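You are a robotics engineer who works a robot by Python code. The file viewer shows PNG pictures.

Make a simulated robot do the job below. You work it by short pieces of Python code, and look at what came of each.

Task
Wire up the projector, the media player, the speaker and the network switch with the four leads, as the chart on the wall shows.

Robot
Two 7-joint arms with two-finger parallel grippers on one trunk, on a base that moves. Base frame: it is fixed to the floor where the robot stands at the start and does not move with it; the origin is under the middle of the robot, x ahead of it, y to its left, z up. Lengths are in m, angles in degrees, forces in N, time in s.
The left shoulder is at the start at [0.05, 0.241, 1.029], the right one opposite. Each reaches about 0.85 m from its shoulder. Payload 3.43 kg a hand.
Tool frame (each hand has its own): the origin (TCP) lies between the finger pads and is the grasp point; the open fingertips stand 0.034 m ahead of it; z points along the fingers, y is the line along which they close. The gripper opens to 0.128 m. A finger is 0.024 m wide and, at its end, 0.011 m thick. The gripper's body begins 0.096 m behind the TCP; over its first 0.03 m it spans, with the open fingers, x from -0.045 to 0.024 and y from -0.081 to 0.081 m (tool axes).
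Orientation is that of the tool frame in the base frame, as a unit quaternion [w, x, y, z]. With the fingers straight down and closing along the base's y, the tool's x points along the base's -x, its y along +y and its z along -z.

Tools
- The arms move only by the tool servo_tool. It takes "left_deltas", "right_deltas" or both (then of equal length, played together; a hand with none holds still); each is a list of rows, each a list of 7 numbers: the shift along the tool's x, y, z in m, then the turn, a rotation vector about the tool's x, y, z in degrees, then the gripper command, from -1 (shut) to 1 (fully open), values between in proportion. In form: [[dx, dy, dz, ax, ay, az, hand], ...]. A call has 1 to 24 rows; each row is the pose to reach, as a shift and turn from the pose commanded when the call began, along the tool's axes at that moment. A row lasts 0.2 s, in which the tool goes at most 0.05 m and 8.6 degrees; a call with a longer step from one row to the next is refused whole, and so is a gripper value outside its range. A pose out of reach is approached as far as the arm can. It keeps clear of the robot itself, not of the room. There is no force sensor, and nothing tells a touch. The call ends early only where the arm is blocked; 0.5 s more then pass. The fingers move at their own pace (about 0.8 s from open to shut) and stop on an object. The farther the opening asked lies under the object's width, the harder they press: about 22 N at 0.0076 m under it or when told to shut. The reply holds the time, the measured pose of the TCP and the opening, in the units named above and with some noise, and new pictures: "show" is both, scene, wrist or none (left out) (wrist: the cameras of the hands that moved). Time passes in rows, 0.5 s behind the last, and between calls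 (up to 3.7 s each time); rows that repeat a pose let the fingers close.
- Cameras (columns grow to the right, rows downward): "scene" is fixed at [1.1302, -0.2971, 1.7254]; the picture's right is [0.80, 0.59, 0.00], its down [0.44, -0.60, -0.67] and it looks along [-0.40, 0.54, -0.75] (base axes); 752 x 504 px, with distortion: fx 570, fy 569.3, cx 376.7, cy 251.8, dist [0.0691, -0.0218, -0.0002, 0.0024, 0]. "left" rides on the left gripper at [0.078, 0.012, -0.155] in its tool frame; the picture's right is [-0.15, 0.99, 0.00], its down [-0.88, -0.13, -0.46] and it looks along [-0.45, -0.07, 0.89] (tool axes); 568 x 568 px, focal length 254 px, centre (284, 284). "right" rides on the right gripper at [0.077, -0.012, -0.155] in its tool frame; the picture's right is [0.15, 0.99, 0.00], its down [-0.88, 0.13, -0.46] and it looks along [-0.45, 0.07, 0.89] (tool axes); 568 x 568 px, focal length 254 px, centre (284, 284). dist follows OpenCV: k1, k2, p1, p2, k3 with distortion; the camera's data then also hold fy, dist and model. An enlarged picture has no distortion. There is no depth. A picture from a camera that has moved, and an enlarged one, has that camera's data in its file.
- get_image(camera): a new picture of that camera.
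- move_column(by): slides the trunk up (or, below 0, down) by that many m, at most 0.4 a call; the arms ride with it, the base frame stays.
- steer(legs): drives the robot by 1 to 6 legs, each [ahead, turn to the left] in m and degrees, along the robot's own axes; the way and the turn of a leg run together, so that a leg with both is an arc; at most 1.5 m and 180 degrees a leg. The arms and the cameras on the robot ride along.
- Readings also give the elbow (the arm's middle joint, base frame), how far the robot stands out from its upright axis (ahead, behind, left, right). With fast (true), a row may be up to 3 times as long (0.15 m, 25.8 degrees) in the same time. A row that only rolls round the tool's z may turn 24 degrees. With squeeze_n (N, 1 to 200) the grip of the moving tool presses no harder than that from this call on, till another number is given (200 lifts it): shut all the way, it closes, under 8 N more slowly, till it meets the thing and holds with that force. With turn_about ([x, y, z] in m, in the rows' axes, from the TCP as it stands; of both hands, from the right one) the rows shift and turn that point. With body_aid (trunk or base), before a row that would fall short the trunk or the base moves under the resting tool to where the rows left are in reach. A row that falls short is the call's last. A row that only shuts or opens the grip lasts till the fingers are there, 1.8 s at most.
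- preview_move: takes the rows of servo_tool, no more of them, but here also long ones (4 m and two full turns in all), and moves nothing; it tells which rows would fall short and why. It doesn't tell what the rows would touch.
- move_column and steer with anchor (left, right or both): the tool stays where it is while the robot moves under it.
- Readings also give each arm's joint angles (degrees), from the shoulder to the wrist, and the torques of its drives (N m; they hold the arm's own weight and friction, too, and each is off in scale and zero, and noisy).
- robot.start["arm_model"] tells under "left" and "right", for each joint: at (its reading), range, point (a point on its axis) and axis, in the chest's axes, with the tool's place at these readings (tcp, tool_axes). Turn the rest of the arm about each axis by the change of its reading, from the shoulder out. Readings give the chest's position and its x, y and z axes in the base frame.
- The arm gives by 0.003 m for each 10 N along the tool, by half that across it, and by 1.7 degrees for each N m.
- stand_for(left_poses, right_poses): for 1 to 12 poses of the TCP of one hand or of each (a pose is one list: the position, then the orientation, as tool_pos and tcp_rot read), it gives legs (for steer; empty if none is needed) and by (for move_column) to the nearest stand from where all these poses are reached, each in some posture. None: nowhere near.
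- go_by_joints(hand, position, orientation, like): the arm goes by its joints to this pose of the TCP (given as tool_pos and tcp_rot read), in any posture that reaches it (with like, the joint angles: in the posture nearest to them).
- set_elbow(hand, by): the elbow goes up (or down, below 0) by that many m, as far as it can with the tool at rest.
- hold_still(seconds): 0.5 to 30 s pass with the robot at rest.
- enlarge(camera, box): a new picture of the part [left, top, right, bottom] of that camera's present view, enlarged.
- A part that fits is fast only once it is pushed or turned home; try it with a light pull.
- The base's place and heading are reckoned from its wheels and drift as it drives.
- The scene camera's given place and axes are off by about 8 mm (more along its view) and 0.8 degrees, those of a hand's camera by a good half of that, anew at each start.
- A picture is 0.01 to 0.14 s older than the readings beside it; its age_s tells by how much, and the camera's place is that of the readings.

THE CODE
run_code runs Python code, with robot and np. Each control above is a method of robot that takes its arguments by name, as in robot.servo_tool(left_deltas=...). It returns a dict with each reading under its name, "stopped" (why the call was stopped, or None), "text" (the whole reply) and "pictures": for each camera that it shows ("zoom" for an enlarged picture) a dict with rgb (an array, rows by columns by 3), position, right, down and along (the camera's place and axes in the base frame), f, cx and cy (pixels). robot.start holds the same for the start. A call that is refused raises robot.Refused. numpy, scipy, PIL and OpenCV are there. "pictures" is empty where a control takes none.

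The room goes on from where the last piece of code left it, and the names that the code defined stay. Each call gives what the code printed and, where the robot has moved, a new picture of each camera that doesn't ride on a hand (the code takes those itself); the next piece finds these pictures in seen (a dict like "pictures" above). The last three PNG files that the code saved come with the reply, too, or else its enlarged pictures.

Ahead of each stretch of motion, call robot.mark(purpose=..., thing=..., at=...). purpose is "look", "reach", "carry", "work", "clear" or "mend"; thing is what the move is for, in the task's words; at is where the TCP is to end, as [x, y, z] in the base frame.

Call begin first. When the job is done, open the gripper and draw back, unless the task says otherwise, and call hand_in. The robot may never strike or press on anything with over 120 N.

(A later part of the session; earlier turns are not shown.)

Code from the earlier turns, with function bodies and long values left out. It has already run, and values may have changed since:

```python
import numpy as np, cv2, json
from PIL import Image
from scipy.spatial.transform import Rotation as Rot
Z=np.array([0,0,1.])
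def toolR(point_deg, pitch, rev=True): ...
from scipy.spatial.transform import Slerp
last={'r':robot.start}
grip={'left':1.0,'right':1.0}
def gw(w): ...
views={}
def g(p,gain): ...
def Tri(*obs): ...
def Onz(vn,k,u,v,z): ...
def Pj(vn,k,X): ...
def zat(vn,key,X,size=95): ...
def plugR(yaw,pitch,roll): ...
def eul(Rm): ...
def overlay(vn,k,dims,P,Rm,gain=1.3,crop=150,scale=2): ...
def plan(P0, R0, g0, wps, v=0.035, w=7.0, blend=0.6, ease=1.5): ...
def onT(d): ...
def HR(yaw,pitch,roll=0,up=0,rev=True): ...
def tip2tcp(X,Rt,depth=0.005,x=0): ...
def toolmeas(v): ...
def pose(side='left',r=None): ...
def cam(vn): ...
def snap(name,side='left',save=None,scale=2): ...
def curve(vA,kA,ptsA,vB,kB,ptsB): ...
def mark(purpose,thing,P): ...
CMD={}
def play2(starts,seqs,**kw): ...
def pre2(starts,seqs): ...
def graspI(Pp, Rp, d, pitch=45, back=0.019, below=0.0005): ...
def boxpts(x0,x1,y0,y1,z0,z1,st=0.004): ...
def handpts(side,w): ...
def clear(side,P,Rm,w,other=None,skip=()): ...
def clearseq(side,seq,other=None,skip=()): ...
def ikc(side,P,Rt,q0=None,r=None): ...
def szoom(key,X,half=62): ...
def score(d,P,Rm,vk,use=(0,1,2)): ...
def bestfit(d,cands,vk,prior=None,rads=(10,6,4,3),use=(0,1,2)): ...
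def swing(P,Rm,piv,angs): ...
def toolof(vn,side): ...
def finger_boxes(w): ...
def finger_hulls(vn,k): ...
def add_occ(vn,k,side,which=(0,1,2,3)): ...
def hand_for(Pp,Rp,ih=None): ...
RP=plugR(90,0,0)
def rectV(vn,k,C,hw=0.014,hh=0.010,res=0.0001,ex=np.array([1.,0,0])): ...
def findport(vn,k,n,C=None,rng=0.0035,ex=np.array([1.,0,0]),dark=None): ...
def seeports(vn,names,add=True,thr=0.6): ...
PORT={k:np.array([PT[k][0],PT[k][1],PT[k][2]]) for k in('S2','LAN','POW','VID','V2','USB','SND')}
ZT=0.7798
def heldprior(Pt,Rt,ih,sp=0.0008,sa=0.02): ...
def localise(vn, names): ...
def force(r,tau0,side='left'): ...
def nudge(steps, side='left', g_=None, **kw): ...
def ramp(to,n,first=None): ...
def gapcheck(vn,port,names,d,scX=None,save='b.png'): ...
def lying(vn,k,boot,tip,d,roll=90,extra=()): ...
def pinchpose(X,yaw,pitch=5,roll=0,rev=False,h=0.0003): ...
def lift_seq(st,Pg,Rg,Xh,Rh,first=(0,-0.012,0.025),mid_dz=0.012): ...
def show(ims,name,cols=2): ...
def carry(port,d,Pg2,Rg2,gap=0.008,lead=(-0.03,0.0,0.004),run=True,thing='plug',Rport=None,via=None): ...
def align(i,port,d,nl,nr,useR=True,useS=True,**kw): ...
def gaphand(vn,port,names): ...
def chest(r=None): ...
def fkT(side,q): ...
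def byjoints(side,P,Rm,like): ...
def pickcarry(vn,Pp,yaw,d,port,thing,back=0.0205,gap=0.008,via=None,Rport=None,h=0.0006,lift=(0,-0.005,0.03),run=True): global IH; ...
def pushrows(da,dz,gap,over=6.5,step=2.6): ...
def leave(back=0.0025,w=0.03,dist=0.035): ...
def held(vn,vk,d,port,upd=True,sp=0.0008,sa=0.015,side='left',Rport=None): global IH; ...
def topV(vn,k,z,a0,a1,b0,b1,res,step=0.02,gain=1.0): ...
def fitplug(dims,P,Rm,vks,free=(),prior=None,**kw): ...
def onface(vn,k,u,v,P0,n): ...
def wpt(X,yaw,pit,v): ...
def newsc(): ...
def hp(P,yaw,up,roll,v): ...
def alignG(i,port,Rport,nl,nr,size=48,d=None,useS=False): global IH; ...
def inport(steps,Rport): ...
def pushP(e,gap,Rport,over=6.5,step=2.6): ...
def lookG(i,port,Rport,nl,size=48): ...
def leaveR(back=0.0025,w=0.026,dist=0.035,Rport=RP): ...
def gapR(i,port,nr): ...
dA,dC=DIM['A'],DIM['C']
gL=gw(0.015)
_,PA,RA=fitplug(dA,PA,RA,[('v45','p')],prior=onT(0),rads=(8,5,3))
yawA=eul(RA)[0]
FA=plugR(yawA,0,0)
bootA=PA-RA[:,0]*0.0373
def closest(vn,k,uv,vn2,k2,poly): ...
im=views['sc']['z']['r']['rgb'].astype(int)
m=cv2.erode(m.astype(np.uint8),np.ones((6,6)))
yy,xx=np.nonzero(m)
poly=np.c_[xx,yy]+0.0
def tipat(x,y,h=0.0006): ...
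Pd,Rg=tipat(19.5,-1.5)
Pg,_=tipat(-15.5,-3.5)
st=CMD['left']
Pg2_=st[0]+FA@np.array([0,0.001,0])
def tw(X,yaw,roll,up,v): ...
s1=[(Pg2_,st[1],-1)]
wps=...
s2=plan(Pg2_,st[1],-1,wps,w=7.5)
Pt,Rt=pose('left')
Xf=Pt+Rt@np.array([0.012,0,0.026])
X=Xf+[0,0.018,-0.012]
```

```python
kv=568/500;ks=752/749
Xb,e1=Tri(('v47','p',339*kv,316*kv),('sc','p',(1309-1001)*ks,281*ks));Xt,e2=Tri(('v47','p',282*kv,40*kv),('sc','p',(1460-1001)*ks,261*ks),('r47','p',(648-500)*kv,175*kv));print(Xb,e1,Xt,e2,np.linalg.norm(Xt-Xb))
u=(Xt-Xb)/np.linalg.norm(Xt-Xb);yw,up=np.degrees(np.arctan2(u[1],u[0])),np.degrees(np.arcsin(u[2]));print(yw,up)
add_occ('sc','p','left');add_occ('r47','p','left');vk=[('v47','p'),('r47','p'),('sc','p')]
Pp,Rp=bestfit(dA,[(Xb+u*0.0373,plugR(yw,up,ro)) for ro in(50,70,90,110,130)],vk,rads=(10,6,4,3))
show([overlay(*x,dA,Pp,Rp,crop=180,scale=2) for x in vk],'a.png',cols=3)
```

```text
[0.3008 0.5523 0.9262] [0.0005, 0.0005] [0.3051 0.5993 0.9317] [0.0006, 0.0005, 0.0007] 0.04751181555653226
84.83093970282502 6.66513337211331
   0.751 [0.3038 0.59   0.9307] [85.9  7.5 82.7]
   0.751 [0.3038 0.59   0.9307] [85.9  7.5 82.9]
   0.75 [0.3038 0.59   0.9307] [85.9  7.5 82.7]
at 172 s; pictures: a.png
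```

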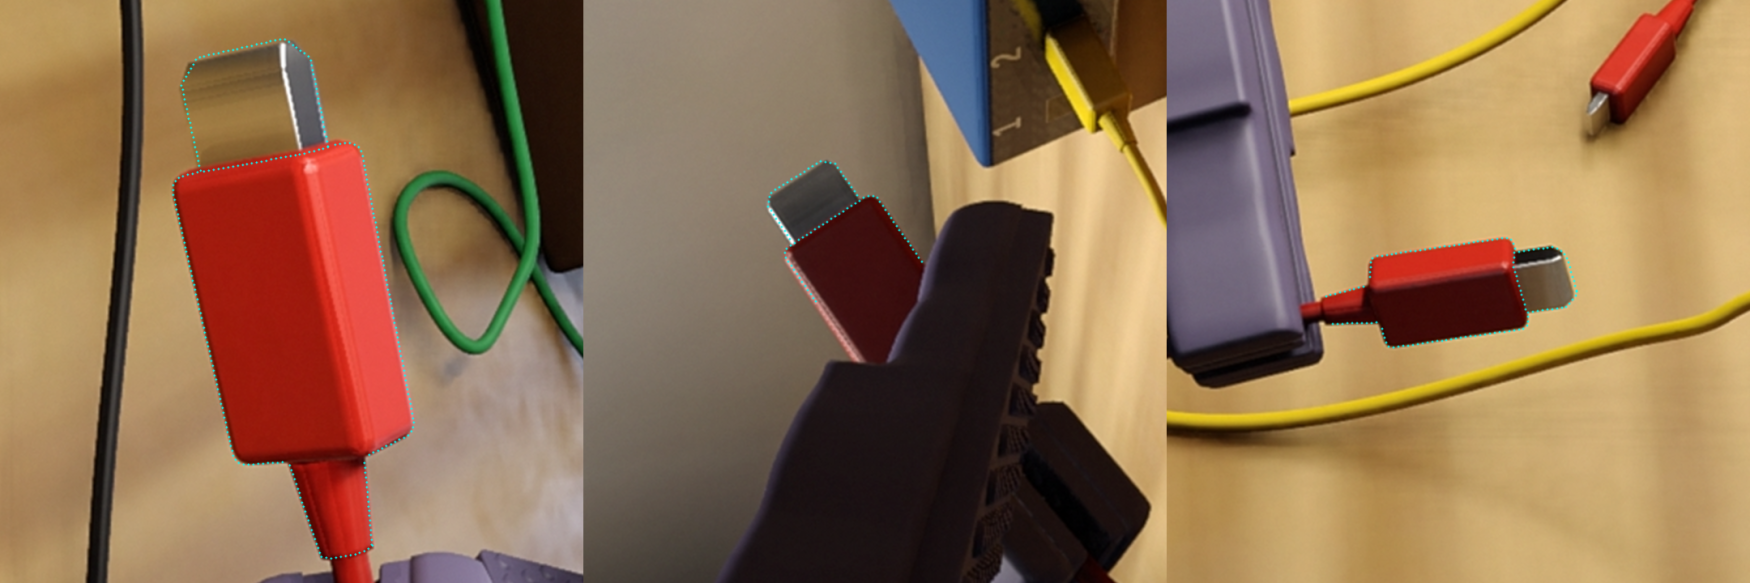

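```python
stR=CMD['right'];stL=CMD['left'];PL,RL=pose('left')
for mis in(0,-8):
    Rp2=Rp@plugR(0,0,mis);Pi,Ri=graspI(Pp,Rp2,dA,back=0.020,below=0.002);q=ikc('right',Pi,Ri);print(clear('right',Pi,Ri,0.028,('left',PL,RL,0.004)))
s1=plan(*stR,gw(0.028),[(Pi-Ri[:,2]*0.035,Ri,None,0.025),(Pi,Ri,None,0.012)])
clearseq('right',s1,[(PL,RL,-1)]);ok=pre2({'right':stR},{'right':s1})
szoom('p2',X);add_occ('sc','p2','left');_,P2,R2=fitplug(dA,Pp,Rp,[('sc','p2')],rads=(4,3),prior=lambda P,Rm,dd:np.r_[(P-Pp)/0.002])
```

```text
right [  15    8  -33  126 -156   43   77] err 0.0 elbow [0.62 0.19 0.74] wrist [0.48 0.37 0.93]
{'switch': 0.18954218116146754, 'player': 0.1273751305075657, 'riser': 0.14829793081391365, 'proj': 0.134711127803699, 'spk': 0.15766598623395744, 'table': 0.060377853216167066, 'hand': 0.0056814595604678915}
right [  23   11  -38  128 -161   52   84] err 0.0 elbow [0.64 0.22 0.75] wrist [0.47 0.37 0.95]
{'switch': 0.1920811164135467, 'player': 0.1287200602116877, 'riser': 0.15000161323449523, 'proj': 0.1340943506846928, 'spk': 0.16251692471324095, 'table': 0.07118334620710587, 'hand': 0.006062423809763088}
right clear {'hand': (0.006, 9)}
11 rows: every row is in reach
P [0.3035 0.5898 0.9304] eul [87.3  6.2 84.5] sd [1.28 0.11 1.46] [1.5 1.6 1.4] rms 0.24 {}
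at 172 s; pictures: scene, 531_zoom.png
```

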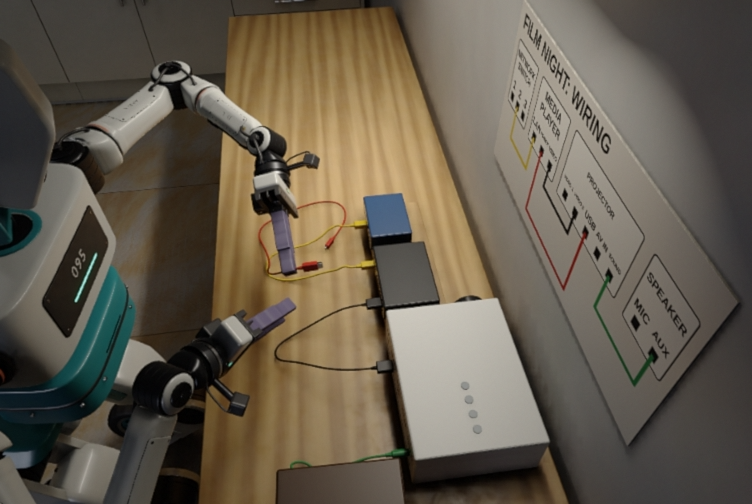

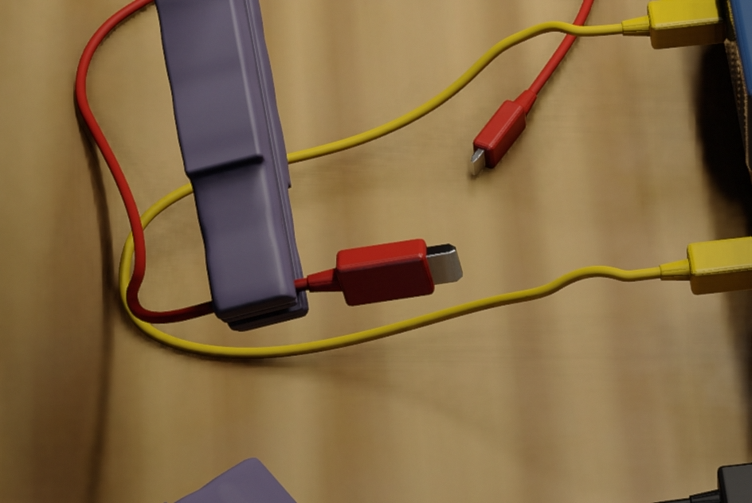

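```python
USB=PORT['USB']
Rp2=Rp@plugR(0,0,-5);Pi,Ri=graspI(Pp+[0,0,-0.0004],Rp2,dA,back=0.020,below=0.002);IH=(Ri.T@(Pp+[0,0,-0.0004]-Pi),Ri.T@Rp2)
s1=plan(*stR,gw(0.028),[(Pi-Ri[:,2]*0.035,Ri,None,0.025),(Pi,Ri,None,0.012)])+[(Pi,Ri,-1)]
Pa,Ra=hand_for(USB-[0,0.0097+0.007,0],RP)
def carryR(stR,Pa,Ra,mids):
    return plan(*stR,-1,mids+[(Pa+[0,-0.022,0.004],Ra,None,0.025),(Pa,Ra,None,0.01)])
s2=carryR((Pi,Ri),Pa,Ra,[hp((0.36,0.59,0.925),87,-3,62,0.02),hp((0.46,0.61,0.875),89,-8,22,0.03)])
q=None
for p,r_,_ in s2[::3]: q=ikc('right',p,r_,q)
sL=[(*stL,gw(0.03))]+plan(*stL,gw(0.03),[(stL[0]-stL[1][:,2]*0.045,stL[1],None,0.015)])
sR=[(Pi,Ri,-1)]*2+s2
clearseq('right',[(p,r_,gw(0.016)) for p,r_,_ in sR],sL)
ok=pre2({'right':stR},{'right':s1+s2})
```

```text
right [  23   13  -37  128 -159   51   85] err 0.0 elbow [0.65 0.22 0.75] wrist [0.48 0.37 0.95]
right [  44   27  -39  129 -140   71   91] err 0.0 elbow [0.73 0.28 0.84] wrist [0.52 0.39 1.03]
right [  63   37  -52  124 -127   76   86] err 0.0 elbow [0.78 0.31 0.92] wrist [0.53 0.41 1.07]
right [  79   40  -69  118 -122   78   77] err 0.0 elbow [0.79 0.31 0.99] wrist [0.53 0.44 1.07]
right [  85   40  -84  112 -133   75   70] err 0.0 elbow [0.79 0.32 1.01] wrist [0.52 0.46 1.03]
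right [  89   38  -91  107 -132   70   70] err 0.0 elbow [0.78 0.33 1.03] wrist [0.52 0.49 1.02]
right clear {'proj': (0.02, 17), 'table': (0.041, 17), 'hand': (0.0, 1)}
28 rows: every row is in reach
at 172 s; pictures: scene
```

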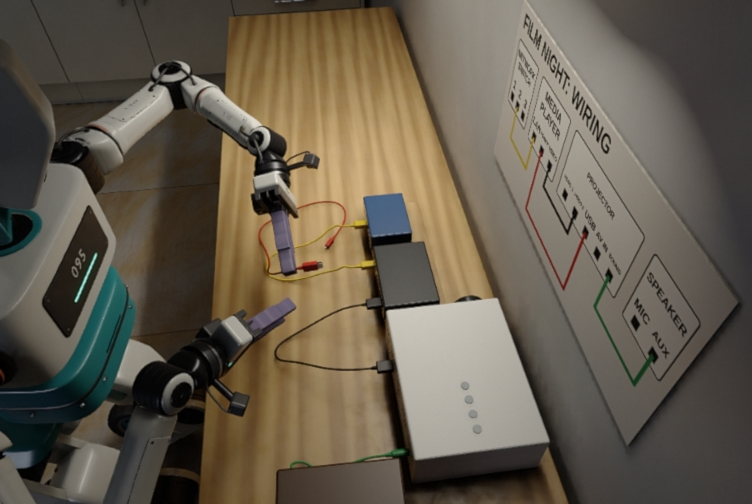

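```python
sL=[(*stL,gw(0.011))]+plan(*stL,gw(0.011),[(stL[0]-stL[1][:,2]*0.045,stL[1],None,0.015)])
clearseq('right',[(p,r_,gw(0.016)) for p,r_,_ in sR],sL)
mark('reach','red lead, big plug',Pi);r=play2({'right':stR},{'right':s1});print(Pi)
snap('r48','right');zat('r48','p',Pp-Rp[:,0]*0.01,size=110);snap('v48');zat('v48','p',Pp-Rp[:,0]*0.015,size=120);szoom('p',X)
show([g(views['v48']['z']['p'],1.3),g(views['r48']['z']['p'],1.3),g(views['sc']['z']['p'],1.3)],'a.png',cols=3)
```

```text
right clear {'proj': (0.02, 17), 'table': (0.041, 17), 'hand': (0.001, 0)}
t 175.3 stopped None P [0.3256 0.5539 0.9303] z [-0.6363  0.7694 -0.0565] y [ 0.2222  0.1127 -0.9685] w 0.0159 q [25.8, 17.3, -42.2, 127.6, -164.1, 45.4, 94.1] elbow [0.6688 0.2259 0.7668]
[0.3264 0.5523 0.9311]
at 175 s; pictures: scene, a.png
```

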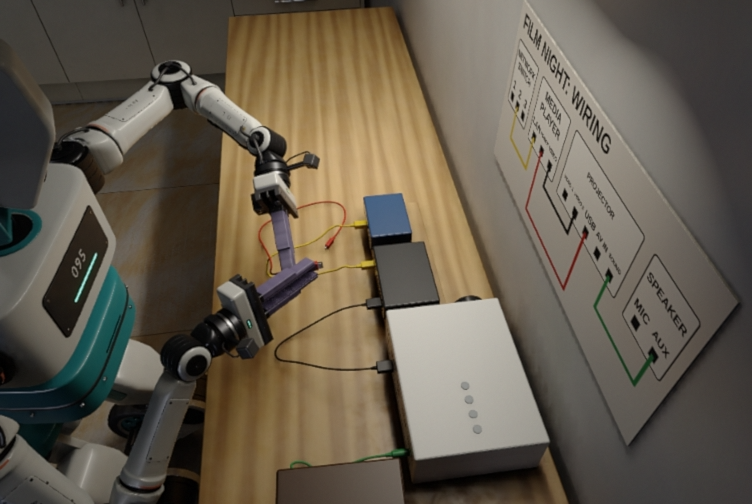

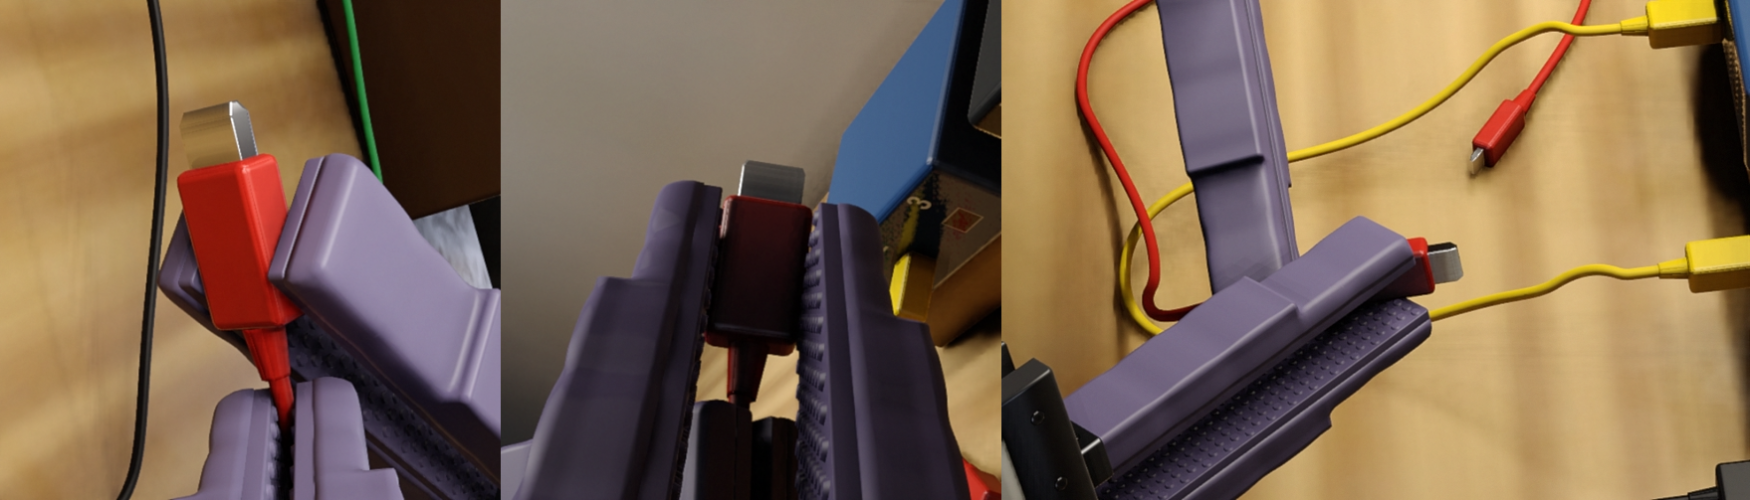

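```python
Pt,Rt=toolof('r48','right');add_occ('v48','p','right')
Pq,Rq=bestfit(dA,[(Pp+[0,0,dz],Rt@IH[1]) for dz in(-0.001,0,0.001)],[('r48','p'),('v48','p')],prior=heldprior(Pt,Rt,IH,0.003,0.05),rads=(6,4,3));print(IH[0]);IH=(Rt.T@(Pq-Pt),Rt.T@Rq);print(IH[0],eul(toolR(0,45)@IH[1]))
Pa,Ra=hand_for(USB-[0,0.0097+0.007,0],RP);stR=CMD['right']
s2=carryR(stR,Pa,Ra,[hp((0.36,0.59,0.925),87,-3,62,0.02),hp((0.46,0.61,0.875),89,-8,22,0.03)])
sL=plan(*stL,gw(0.010),[(stL[0]-stL[1][:,2]*0.02,stL[1],None,0.012),(stL[0]-stL[1][:,2]*0.045,stL[1],gw(0.016),0.015)])
sR=[(*stR,-1)]+s2
if pre2({'left':stL,'right':stR},{'left':sL,'right':sR}):
    mark('clear','red lead',sL[-1][0]);r=play2({'left':stL},{'left':[(*stL,gw(0.010))]})
    mark('carry','red lead, big plug to projector USB',Pa);r=play2({'left':stL,'right':stR},{'left':sL,'right':sR});print(Pa)
    e=alignG(49,USB,RP,['V1','AV'],['V1','USB','AV'],size=70,d=dA,useS=True);tau0=np.array(last['r']['right_joint torques'])
```

```text
0.626 [0.3036 0.5902 0.9289] [84.7  7.3 78. ]
   0.591 [0.3033 0.5902 0.9291] [85.6  7.5 77.9]
   0.336 [0.3041 0.59   0.9303] [78.6  8.5 78.7]
[0.0069 0.     0.0434]
[ 0.006  -0.      0.0424] [-0.4464  1.0759  0.095 ]
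17 rows: every row is in reach
t 176.4 stopped None P [0.2762 0.535  0.9338] z [ 0.9119  0.0868 -0.4011] y [ 0.4103 -0.1861  0.8927] w 0.0099 q [93.2, 68.9, -93.8, 115.4, -38.5, 37.4, 19.2] elbow [-0.1741  0.3187  1.0306]
t 180.2 stopped None P [0.2369 0.5302 0.9513] z [ 0.9124  0.0848 -0.4004] y [ 0.4093 -0.1893  0.8925] w 0.016 q [93.8, 75.1, -91.0, 115.0, -35.4, 44.5, 17.0] elbow [-0.1866  0.2894  1.034 ]
t 180.2 stopped None P [0.5241 0.6542 0.855 ] z [-0.0058  0.6969 -0.7171] y [ 1.      0.0082 -0.0002] w 0.0159 q [65.0, 32.1, -59.4, 105.9, -142.9, 84.5, 52.2] elbow [0.7492 0.3256 0.921 ]
[0.5234 0.6537 0.8542]
   v49 V1 [-0.07  0.4 ] 0.99;   v49 AV [0.04 0.4 ] 0.97;
    v49 shift [-0.04 -0.05 -0.16 -0.25  0.4   0.15] cost 0.1
   r49 V1 [1.01 2.34] 0.99;   r49 USB [0.28 2.1 ] 0.98;   r49 AV [-0.13  2.07] 0.98;
    r49 shift [-0.26 -0.7  -0.74 -0.31 -0.48  0.52] cost 1.6
   0.755 [0.5234 0.6884 0.8268] [89.7 -3.3 -0.1]
   0.751 [0.5234 0.6884 0.8269] [89.7 -3.1 -0.1]
   0.748 [0.5234 0.6884 0.8268] [89.7 -3.1 -0.1]
IH [0.0053 0.0002 0.0431] was [ 0.006  -0.      0.0424]
tip-port (ahead,left,up) mm [-6.02 -0.31 -1.57] body gap 15.71 eul [89.7 -3.3 -0.1]
at 180 s; pictures: scene, a.png
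```

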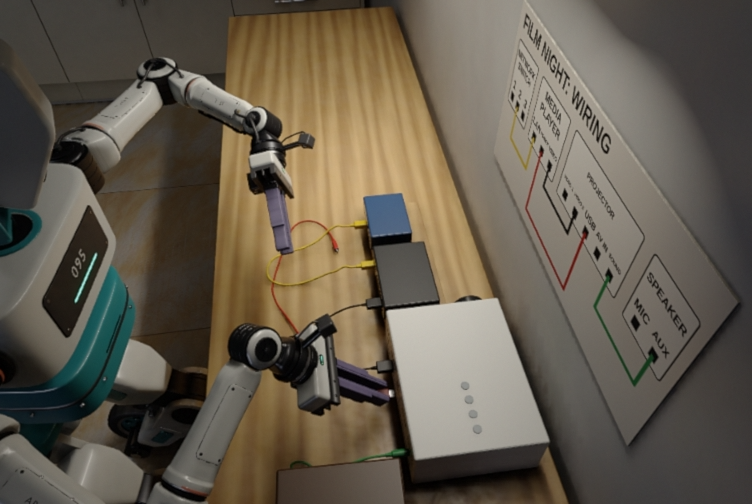

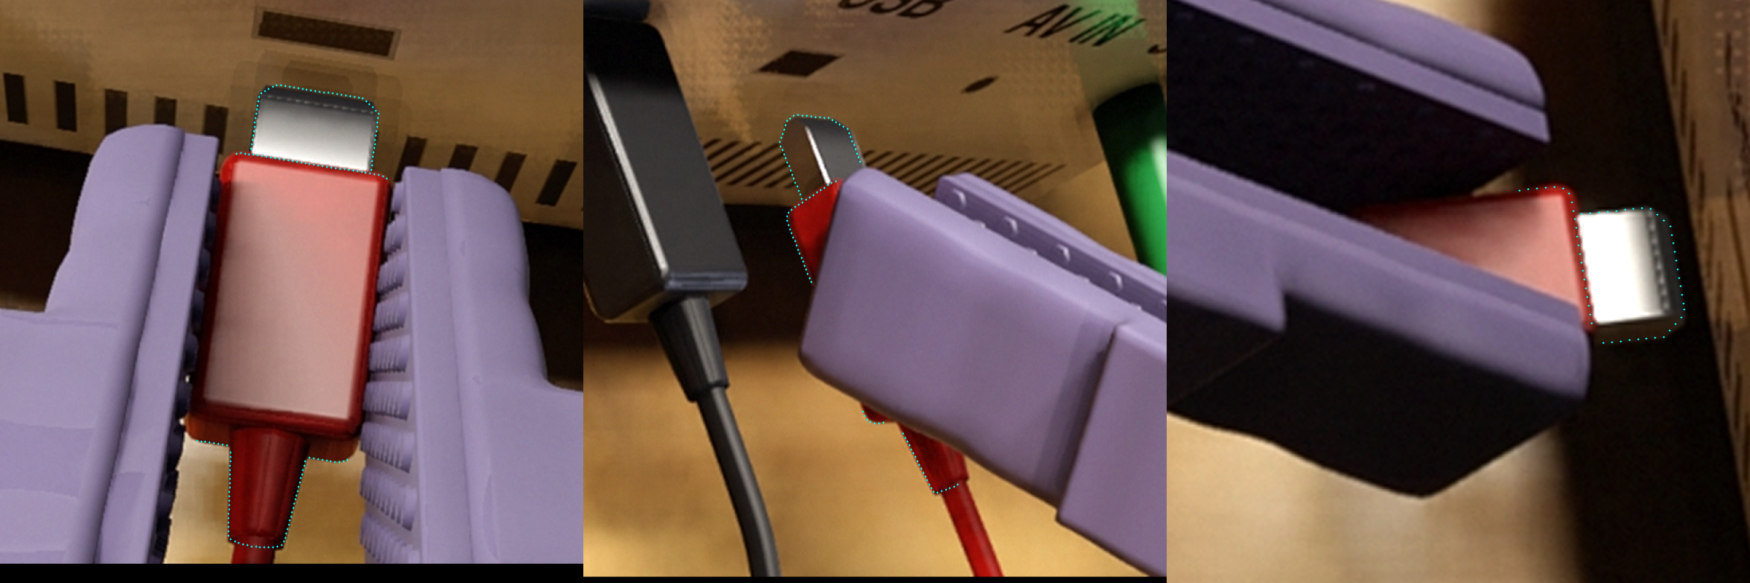

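```python
def pushrot(rn,port,d,over=6.5,step=2.6,pre=2.8,run=True,Rport=RP):
    Pt,Rt=toolof(rn,'right');Pc,Rc_=CMD['right'];l=d['l']/1000;Pq=Pt+Rt@IH[0];gap=(port-Pq)@Rport[:,0]
    P1,R1=hand_for(port-Rport[:,0]*(l+pre/1000),Rport);dR=R1@Rt.T;P1c,R1c=Pc+(P1-Pt),dR@Rc_
    S_=Slerp([0,1],Rot.from_matrix([Rc_,R1c]));seq=[(Pc+(P1c-Pc)*0.6,S_(0.7).as_matrix(),-1),(P1c,R1c,-1)]
    tot=d['l']+pre+over;n=int(np.ceil(tot/step))
    seq+=[(P1c+Rport[:,0]*b/1000+Z*max(0,b-d['l']-pre)*0.04/1000,R1c,-1) for b in np.linspace(0,tot,n+1)[1:]]
    print('shift',np.round((P1c-Pc)*1000,2),'turn',np.round(Rot.from_matrix(dR).as_rotvec(degrees=True),1))
    if run: return play2({'right':(Pc,Rc_)},{'right':seq})
mark('work','red lead, big plug into projector USB',hand_for(USB,RP)[0])
r=pushrot('r49',USB,dA);print(force(r,tau0,'right'))
im=gapR(50,USB,['V1','AV']);szoom('h',USB-[0,0.008,0],half=40);snap('v50');zat('v50','q',USB-[0,0.008,0],size=60)
show([g(im,1.3),g(views['v50']['z']['q'],1.5),g(views['sc']['z']['h'],1.8)],'a.png',cols=3)
```

```text
shift [-0.07  1.69 -1.  ] turn [3.3 0.1 0.3]
t 182.6 stopped None P [0.5225 0.6693 0.8534] z [-0.0055  0.7231 -0.6908] y [1.     0.0092 0.0016] w 0.0159 q [64.7, 31.2, -59.9, 103.5, -145.3, 81.5, 51.7] elbow [0.7465 0.3285 0.9164]
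[-1.7 15.1  0.4]
   r50 V1 [-0.22 -0.35] 0.99;   r50 AV [0.01 0.02] 0.98;
    r50 shift [-0.    0.1  -0.08 -0.    0.28 -0.71] cost 0.2
gap by hand [ 0.02 -0.09  0.09]
at 183 s; pictures: scene, a.png
```

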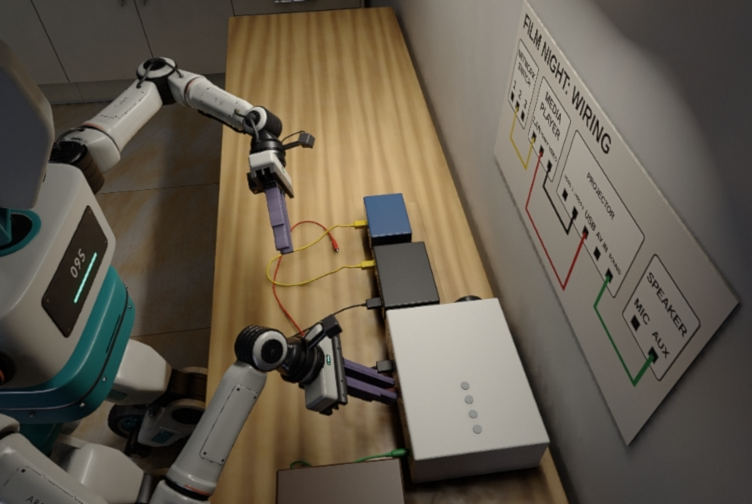

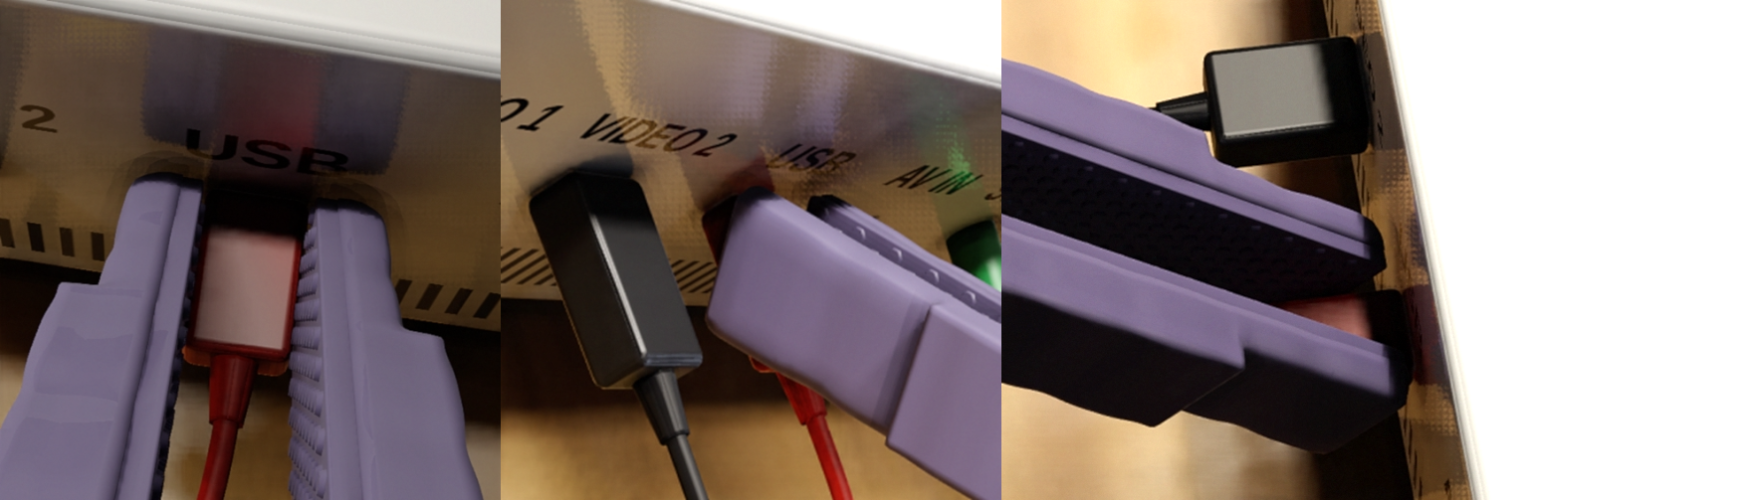

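```python
mark('work','light pull on the red plug in USB',CMD['right'][0]-[0,0.009,0])
r=nudge(ramp([0,-9,-0.3],3),'right');print(force(r,tau0,'right'))
im=gapR(51,USB,['V1','AV']);szoom('h',USB-[0,0.008,0],half=40)
szoom('r',[0.11,0.6,ZT],half=50);szoom('w',[0.2,0.57,ZT],half=130)
show([g(im,1.3),g(views['sc']['z']['h'],1.8)],'a.png');show([g(views['sc']['z']['r'],1.3),g(views['sc']['z']['w'],1.3)],'b.png')
newsc();Image.fromarray(topV('sc','full',ZT+0.003,-0.04,0.5,0.42,0.76,0.0004,gain=1.2)).save('c.png')
```

```text
t 183.3 stopped None P [0.523  0.6691 0.853 ] z [-0.0052  0.7359 -0.6771] y [ 1.      0.006  -0.0011] w 0.0159 q [64.0, 31.9, -60.0, 105.0, -146.7, 80.9, 52.6] elbow [0.7474 0.3228 0.9178]
[ 0.3 -7.1  1.8]
   r51 V1 [0.97 1.86] 0.99;   r51 AV [-0.03  1.5 ] 0.98;
    r51 shift [-0.26 -0.58 -0.43 -0.18 -0.29  0.78] cost 0.9
gap by hand [ 0.01 -0.06  0.16]
at 183 s; pictures: scene, a.png, b.png, c.png
```

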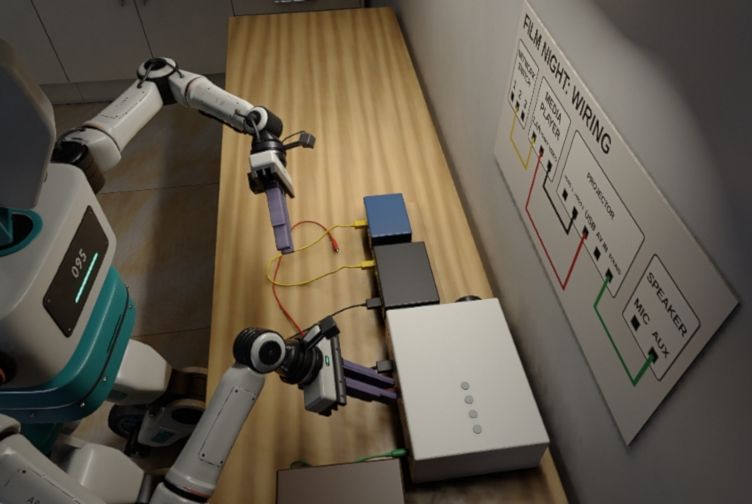

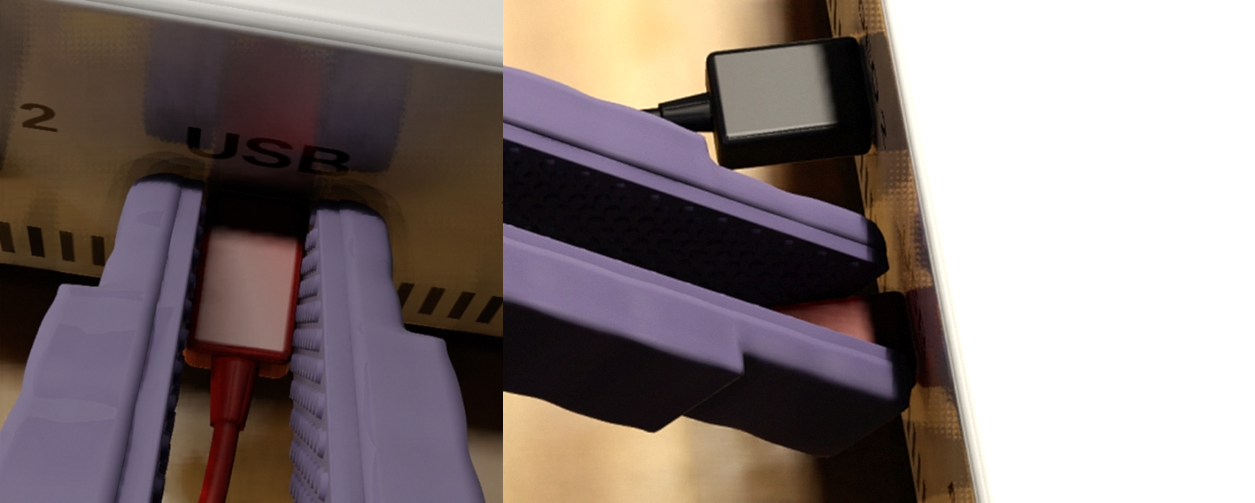

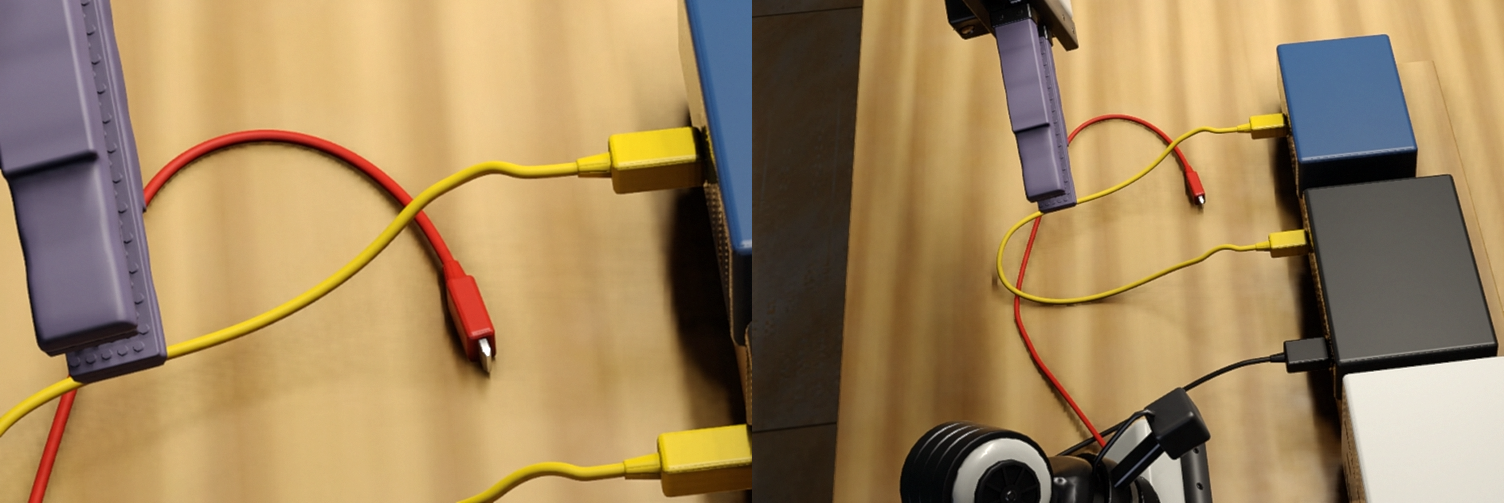

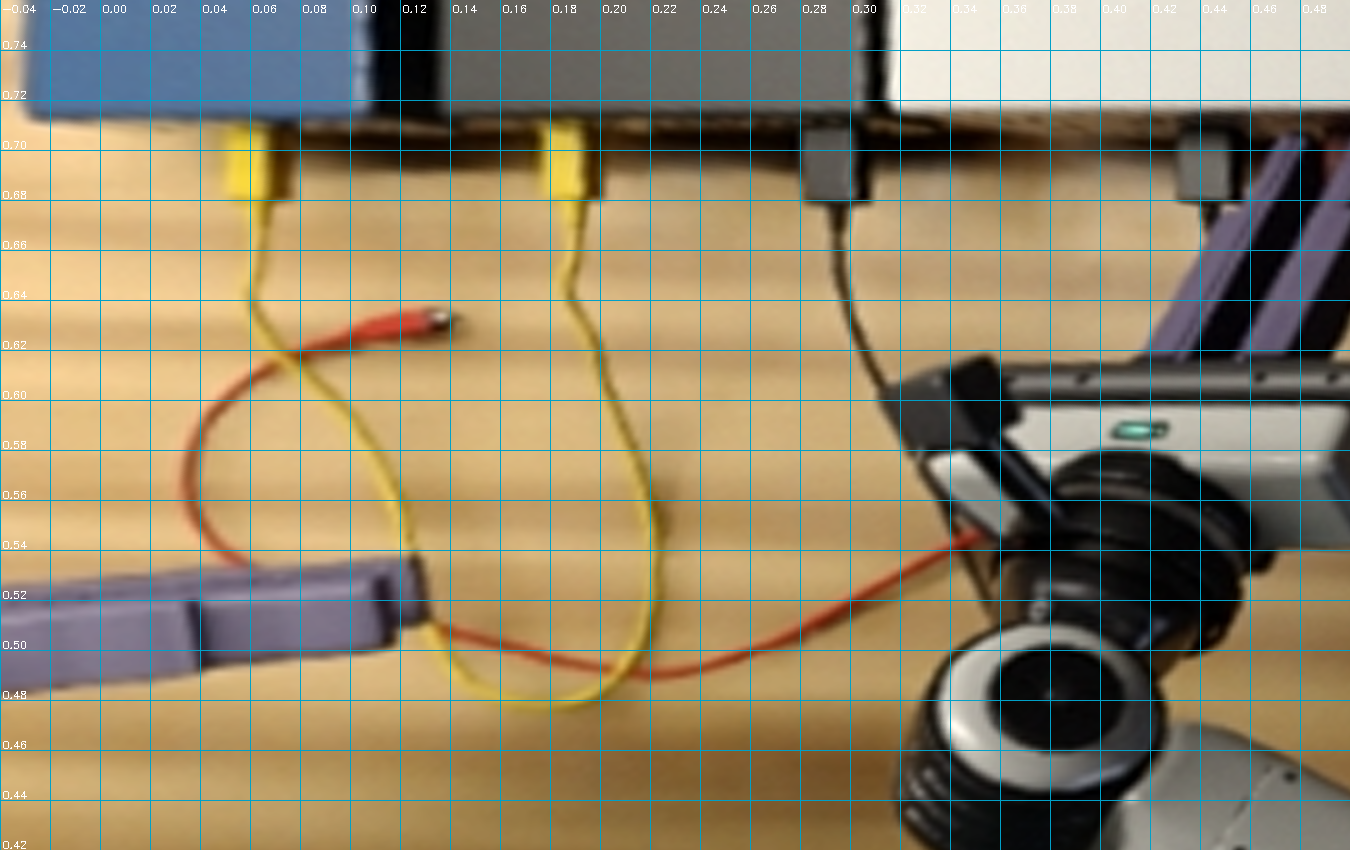

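```python
PC,RC=lying('sc','r',(450,262),(488,373),dC,roll=90);yawC=eul(RC)[0];bootC=PC-RC[:,0]*0.0355
cab=np.array([Onz('sc','r',*uv,ZT+h_) for uv,h_ in[((448,260),0.006),((433,233),0.0055),((418,214),0.005),((396,190),0.004),((370,168),0.003)]]);print(bootC,cab,np.linalg.norm(cab[:,:2]-bootC[:2],axis=1))
dist=np.linalg.norm(cab[:,:2]-bootC[:2],axis=1);XC=np.array([np.interp(0.0175,dist,cab[:,i]) for i in range(2)]);yawP=np.degrees(np.arctan2(*(cab[0]-cab[3])[[1,0]]));print(XC,yawP)
Pg,Rg=pinchpose(XC,yawP,pitch=2,rev=True,h=0.0003);PhL=Pg+[-0.002,0,0.026]
stL=CMD['left'];gL=gw(0.016)
sL=plan(*stL,gL,[((0.15,0.575,0.935),HR(55,0,-28,4),None,0.03),(PhL+[-0.003,0,0.04],toolR(yawP+3,2),None,0.025),(PhL,Rg,None,0.012)],w=7)
stR,s0,w0=leaveR(w=0.028)
RwR=plugR(90,-22,85)@toolR(0,45);PwR=np.array([0.375,0.505,0.925])
sR=s0+plan(*stR,gw(0.028),[w0,((0.47,0.57,0.905),HR(90,45,30,-10),None,0.025),(PwR,RwR,gw(0.025),0.025)],w=6.5)
sL=[(*stL,grip['left'])]*2+sL
clearseq('left',sL,sR);clearseq('right',sR[3:],sL[3:])
if pre2({'left':stL,'right':CMD['right']},{'left':sL,'right':sR}):
    mark('clear','red plug in USB',w0[0]);r=play2({'right':CMD['right']},{'right':sR[:2]})
    mark('reach','red lead, small end',PhL);r=play2({'left':stL,'right':CMD['right']},{'left':sL[2:],'right':sR[2:]})
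    snap('v52');zat('v52','p',bootC,size=110);szoom('r',[0.11,0.6,ZT],half=50)
    show([g(views['v52']['full'],1.1),g(views['v52']['z']['p'],1.2),g(views['sc']['z']['r'],1.2)],'b.png',cols=3)
```

```text
P [0.138  0.6325 0.786 ] eul [10.7 -0.4 88.9] sd [0.53 0.1  0.5 ] [1.1 0.8 0.4] rms 0.22 {}
[0.1031 0.6259 0.7863] [[0.1    0.6255 0.7858]
 [0.0874 0.6219 0.7853]
 [0.0781 0.618  0.7848]
 [0.0657 0.6121 0.7838]
 [0.0538 0.6048 0.7828]] [0.0032 0.0163 0.0263 0.0399 0.0537]
[0.0862 0.6214] 21.29943513913409
left clear {'table': (0.026, 19)}
right clear {'proj': (0.017, 0)}
20 rows: every row is in reach
t 184.2 stopped None P [0.5224 0.6684 0.8534] z [-0.0047  0.7366 -0.6763] y [ 1.      0.0051 -0.0015] w 0.028 q [64.0, 31.9, -60.0, 105.0, -146.7, 80.9, 52.7] elbow [0.7514 0.3213 0.918 ]
t 188.2 stopped None P [0.085  0.6211 0.8397] z [ 0.0267  0.0103 -0.9996] y [ 0.3622 -0.9321  0.0001] w 0.016 q [105.7, 51.8, -103.9, 88.3, -79.5, 87.4, -26.2] elbow [-0.1147  0.3843  1.0772]
t 188.2 stopped None P [0.3772 0.5048 0.9252] z [-0.7012  0.6381 -0.3181] y [ 0.0829 -0.3702 -0.9252] w 0.0249 q [29.7, 26.1, -30.5, 136.5, -134.7, 66.1, 111.6] elbow [0.7176 0.2329 0.7896]
at 188 s; pictures: scene, a.png, b.png
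```

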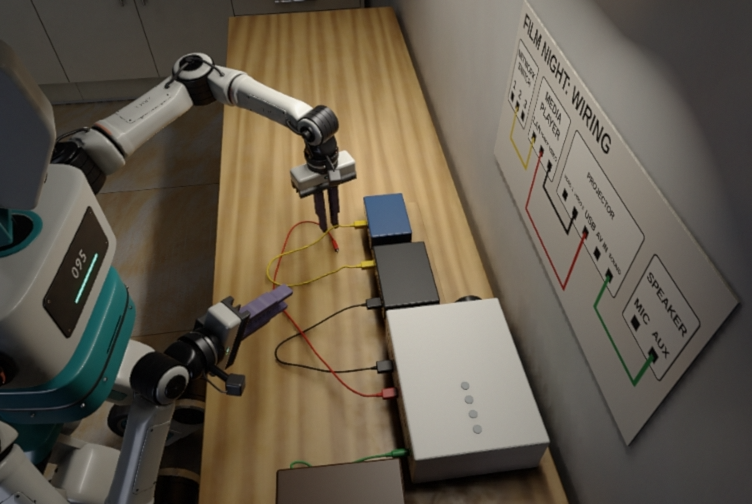

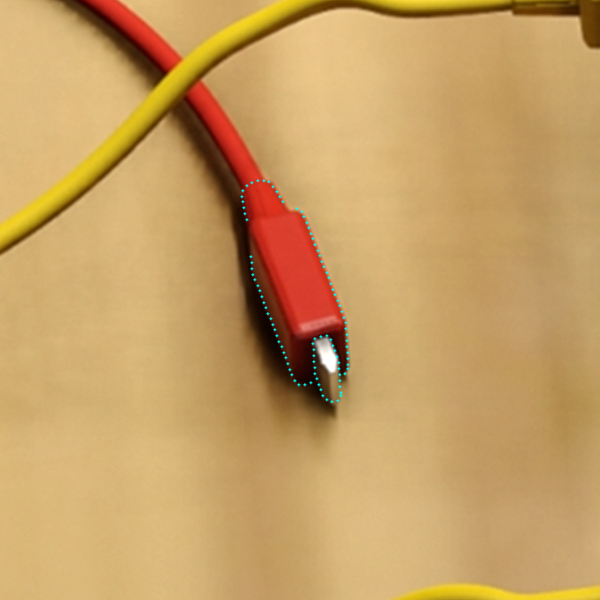

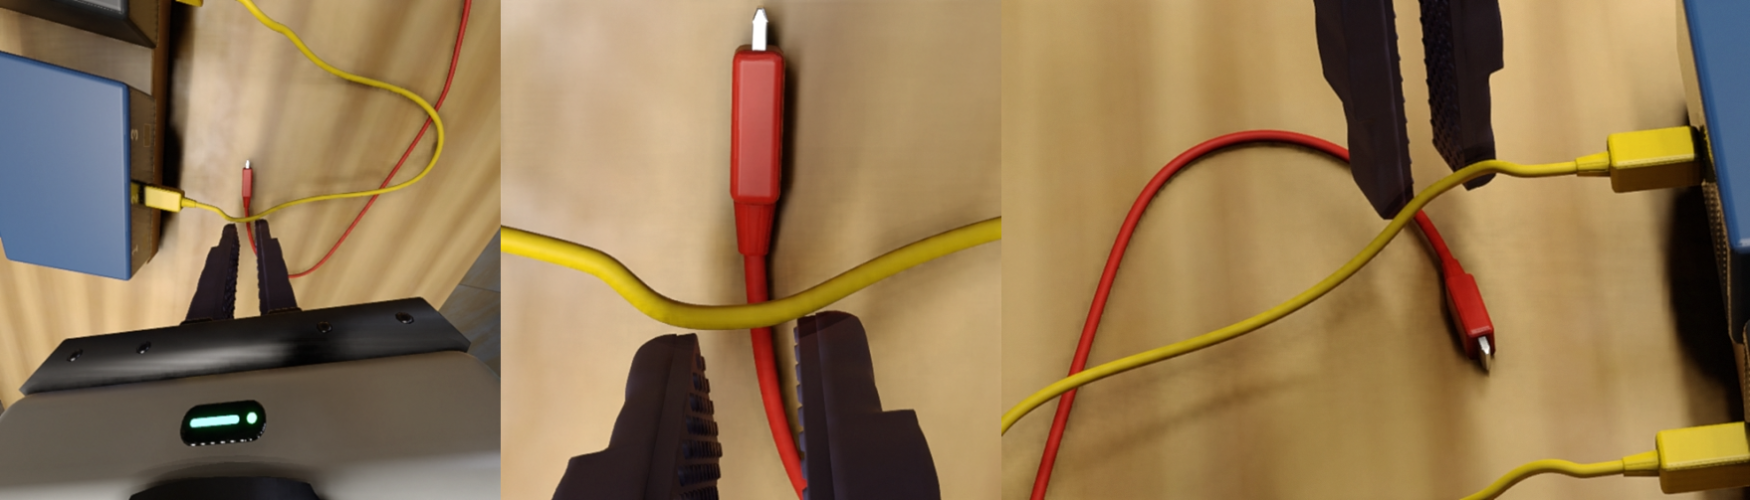

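```python
localise('v52',['S1','S3']);_,PC,RC=fitplug(dC,PC,RC,[('v52','p')],prior=onT(0),rads=(8,5,3));bootC=PC-RC[:,0]*0.0355
st=toolof('v52','left');FC=plugR(yawP,0,0)
cab=np.array([Onz('v52','p',(u-500)*568/500,v*568/500,ZT+0.005) for u,v in[(756,285),(763,360),(778,430)]]);print('cable rel target',np.round((cab-np.r_[XC,ZT])@FC*1000,1),'boot',np.round((bootC-np.r_[XC,ZT])@FC*1000,1))
s1=plan(*st,gL,[(Pg,Rg,None,0.008)],ease=1)+[(Pg,Rg,-1)]
wps=[(Pg+[-0.045,-0.018,0.006],toolR(28,2),None,0.014),tw((0.04,0.555,0.835),55,0,0,0.025),tw((0.09,0.475,0.875),80,-8,-5,0.03),tw((0.21,0.46,0.90),90,-36,-10,0.03),tw((0.30,0.50,0.925),90,-66,-12,0.025)]
s2=plan(Pg,Rg,-1,wps,w=7.5,blend=0.5)
q=None
for w_ in wps: q=ikc('left',w_[0],w_[1],q)
clearseq('left',[(p,r_,gw(0.004)) for p,r_,_ in s2],[(*CMD['right'],grip['right'])])
print(np.round([p+r_@np.array([0.06,0,0.028]) for p,r_,_ in s2[:10]],3))
ok=pre2({'left':st},{'left':s1+s2})
```

```text
v52 S1 [-0.28 -0.67] 0.9;   v52 S3 [-0.1  -0.69] 0.91;
    v52 shift [ 0.07  0.17  0.23  0.15 -0.02  0.07] cost 0.1
P [0.1379 0.6326 0.786 ] eul [10.5 -1.6 88.5] sd [0.1  0.04 0.44] [0.4 0.9 0.1] rms 0.40 {}
cable rel target [[ 10.8  -1.3   5. ]
 [ -4.4  -0.2   5. ]
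 [-19.6  -0.9   5. ]] boot [17.4 -1.7  7.2]
left [ 102   61 -101   93  -83   87  -23] err 0.0 elbow [-0.14  0.35  1.06] wrist [0.03 0.6  1.06]
left [108  65 -99 104 -81  95  10] err 0.0 elbow [-0.16  0.33  1.07] wrist [0.04 0.56 1.1 ]
left [113  68 -97 114 -67  98  46] err 0.0 elbow [-0.17  0.31  1.08] wrist [0.06 0.5  1.13]
left [104  71 -90 117 -52  75  56] err 0.0 elbow [-0.17  0.31  1.06] wrist [0.06 0.5  1.11]
left [ 89  68 -88 114 -34  48  38] err 0.0 elbow [-0.17  0.33  1.02] wrist [0.06 0.52 1.03]
left clear {'table': (0.0, 0), 'hand': (0.031, 20)}
[[0.138 0.642 0.789]
 [0.124 0.639 0.791]
 [0.111 0.636 0.792]
 [0.099 0.632 0.795]
 [0.091 0.627 0.802]
 [0.086 0.62  0.812]
 [0.081 0.613 0.822]
 [0.077 0.603 0.832]
 [0.081 0.587 0.842]
 [0.088 0.569 0.851]]
27 rows: every row is in reach
at 188 s; pictures: scene, 582_zoom.png, 583_zoom.png
```

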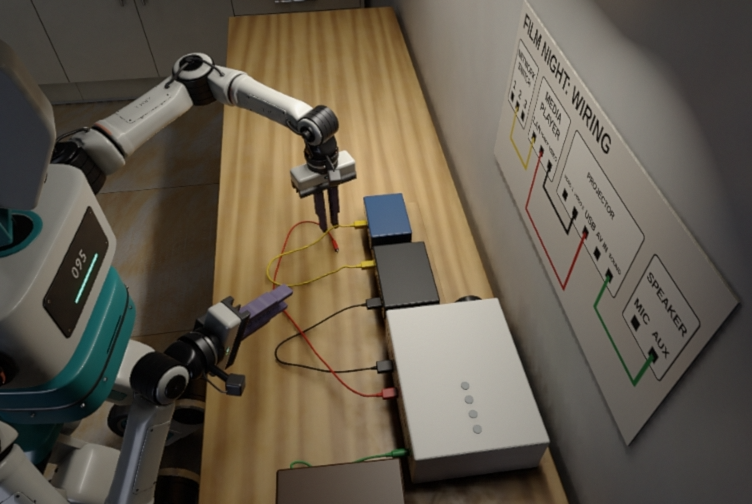

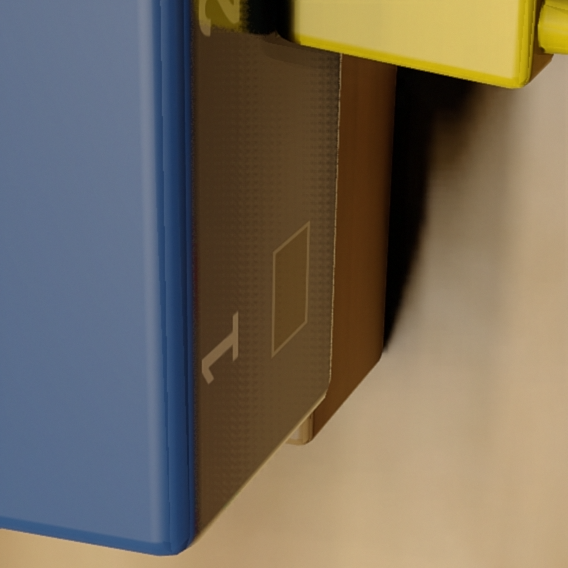

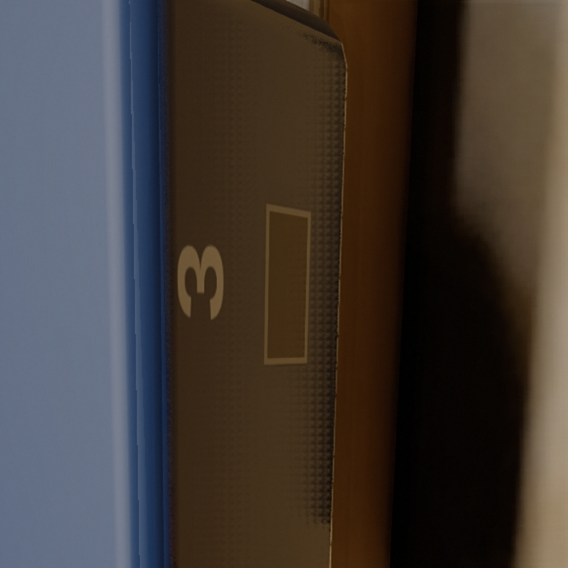

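```python
mark('reach','red lead, small end',Pg);r=play2({'left':st},{'left':s1})
if not r['stopped'] and 0.002<r['left_grip_width']<0.006:
    mark('carry','red lead, small end',s2[-1][0]);r=play2({'left':CMD['left']},{'left':s2})
Pt,Rt=pose('left');Xf=Pt+Rt@np.array([0.012,0,0.028]);X=Xf+[0,0.02,-0.008]
snap('v53');snap('r53','right');zat('v53','p',X,size=110);zat('r53','p',X,size=110);szoom('p',X)
show([g(views['v53']['z']['p'],1.3),g(views['r53']['z']['p'],1.3),g(views['sc']['z']['p'],1.3)],'a.png',cols=3)
```

```text
t 190.3 stopped None P [0.0859 0.6215 0.8148] z [ 0.0384  0.018  -0.9991] y [ 0.3641 -0.9314 -0.0028] w 0.0032 q [103.0, 52.4, -104.4, 89.1, -81.1, 83.9, -26.0] elbow [-0.1133  0.3839  1.0682]
t 195.6 stopped None P [0.2758 0.502  0.9354] z [ 0.9146 -0.0827 -0.3958] y [0.4043 0.1925 0.8941] w 0.0032 q [94.4, 67.9, -95.1, 113.9, -30.5, 46.1, 35.0] elbow [-0.1689  0.3233  1.036 ]
at 196 s; pictures: scene, a.png
```

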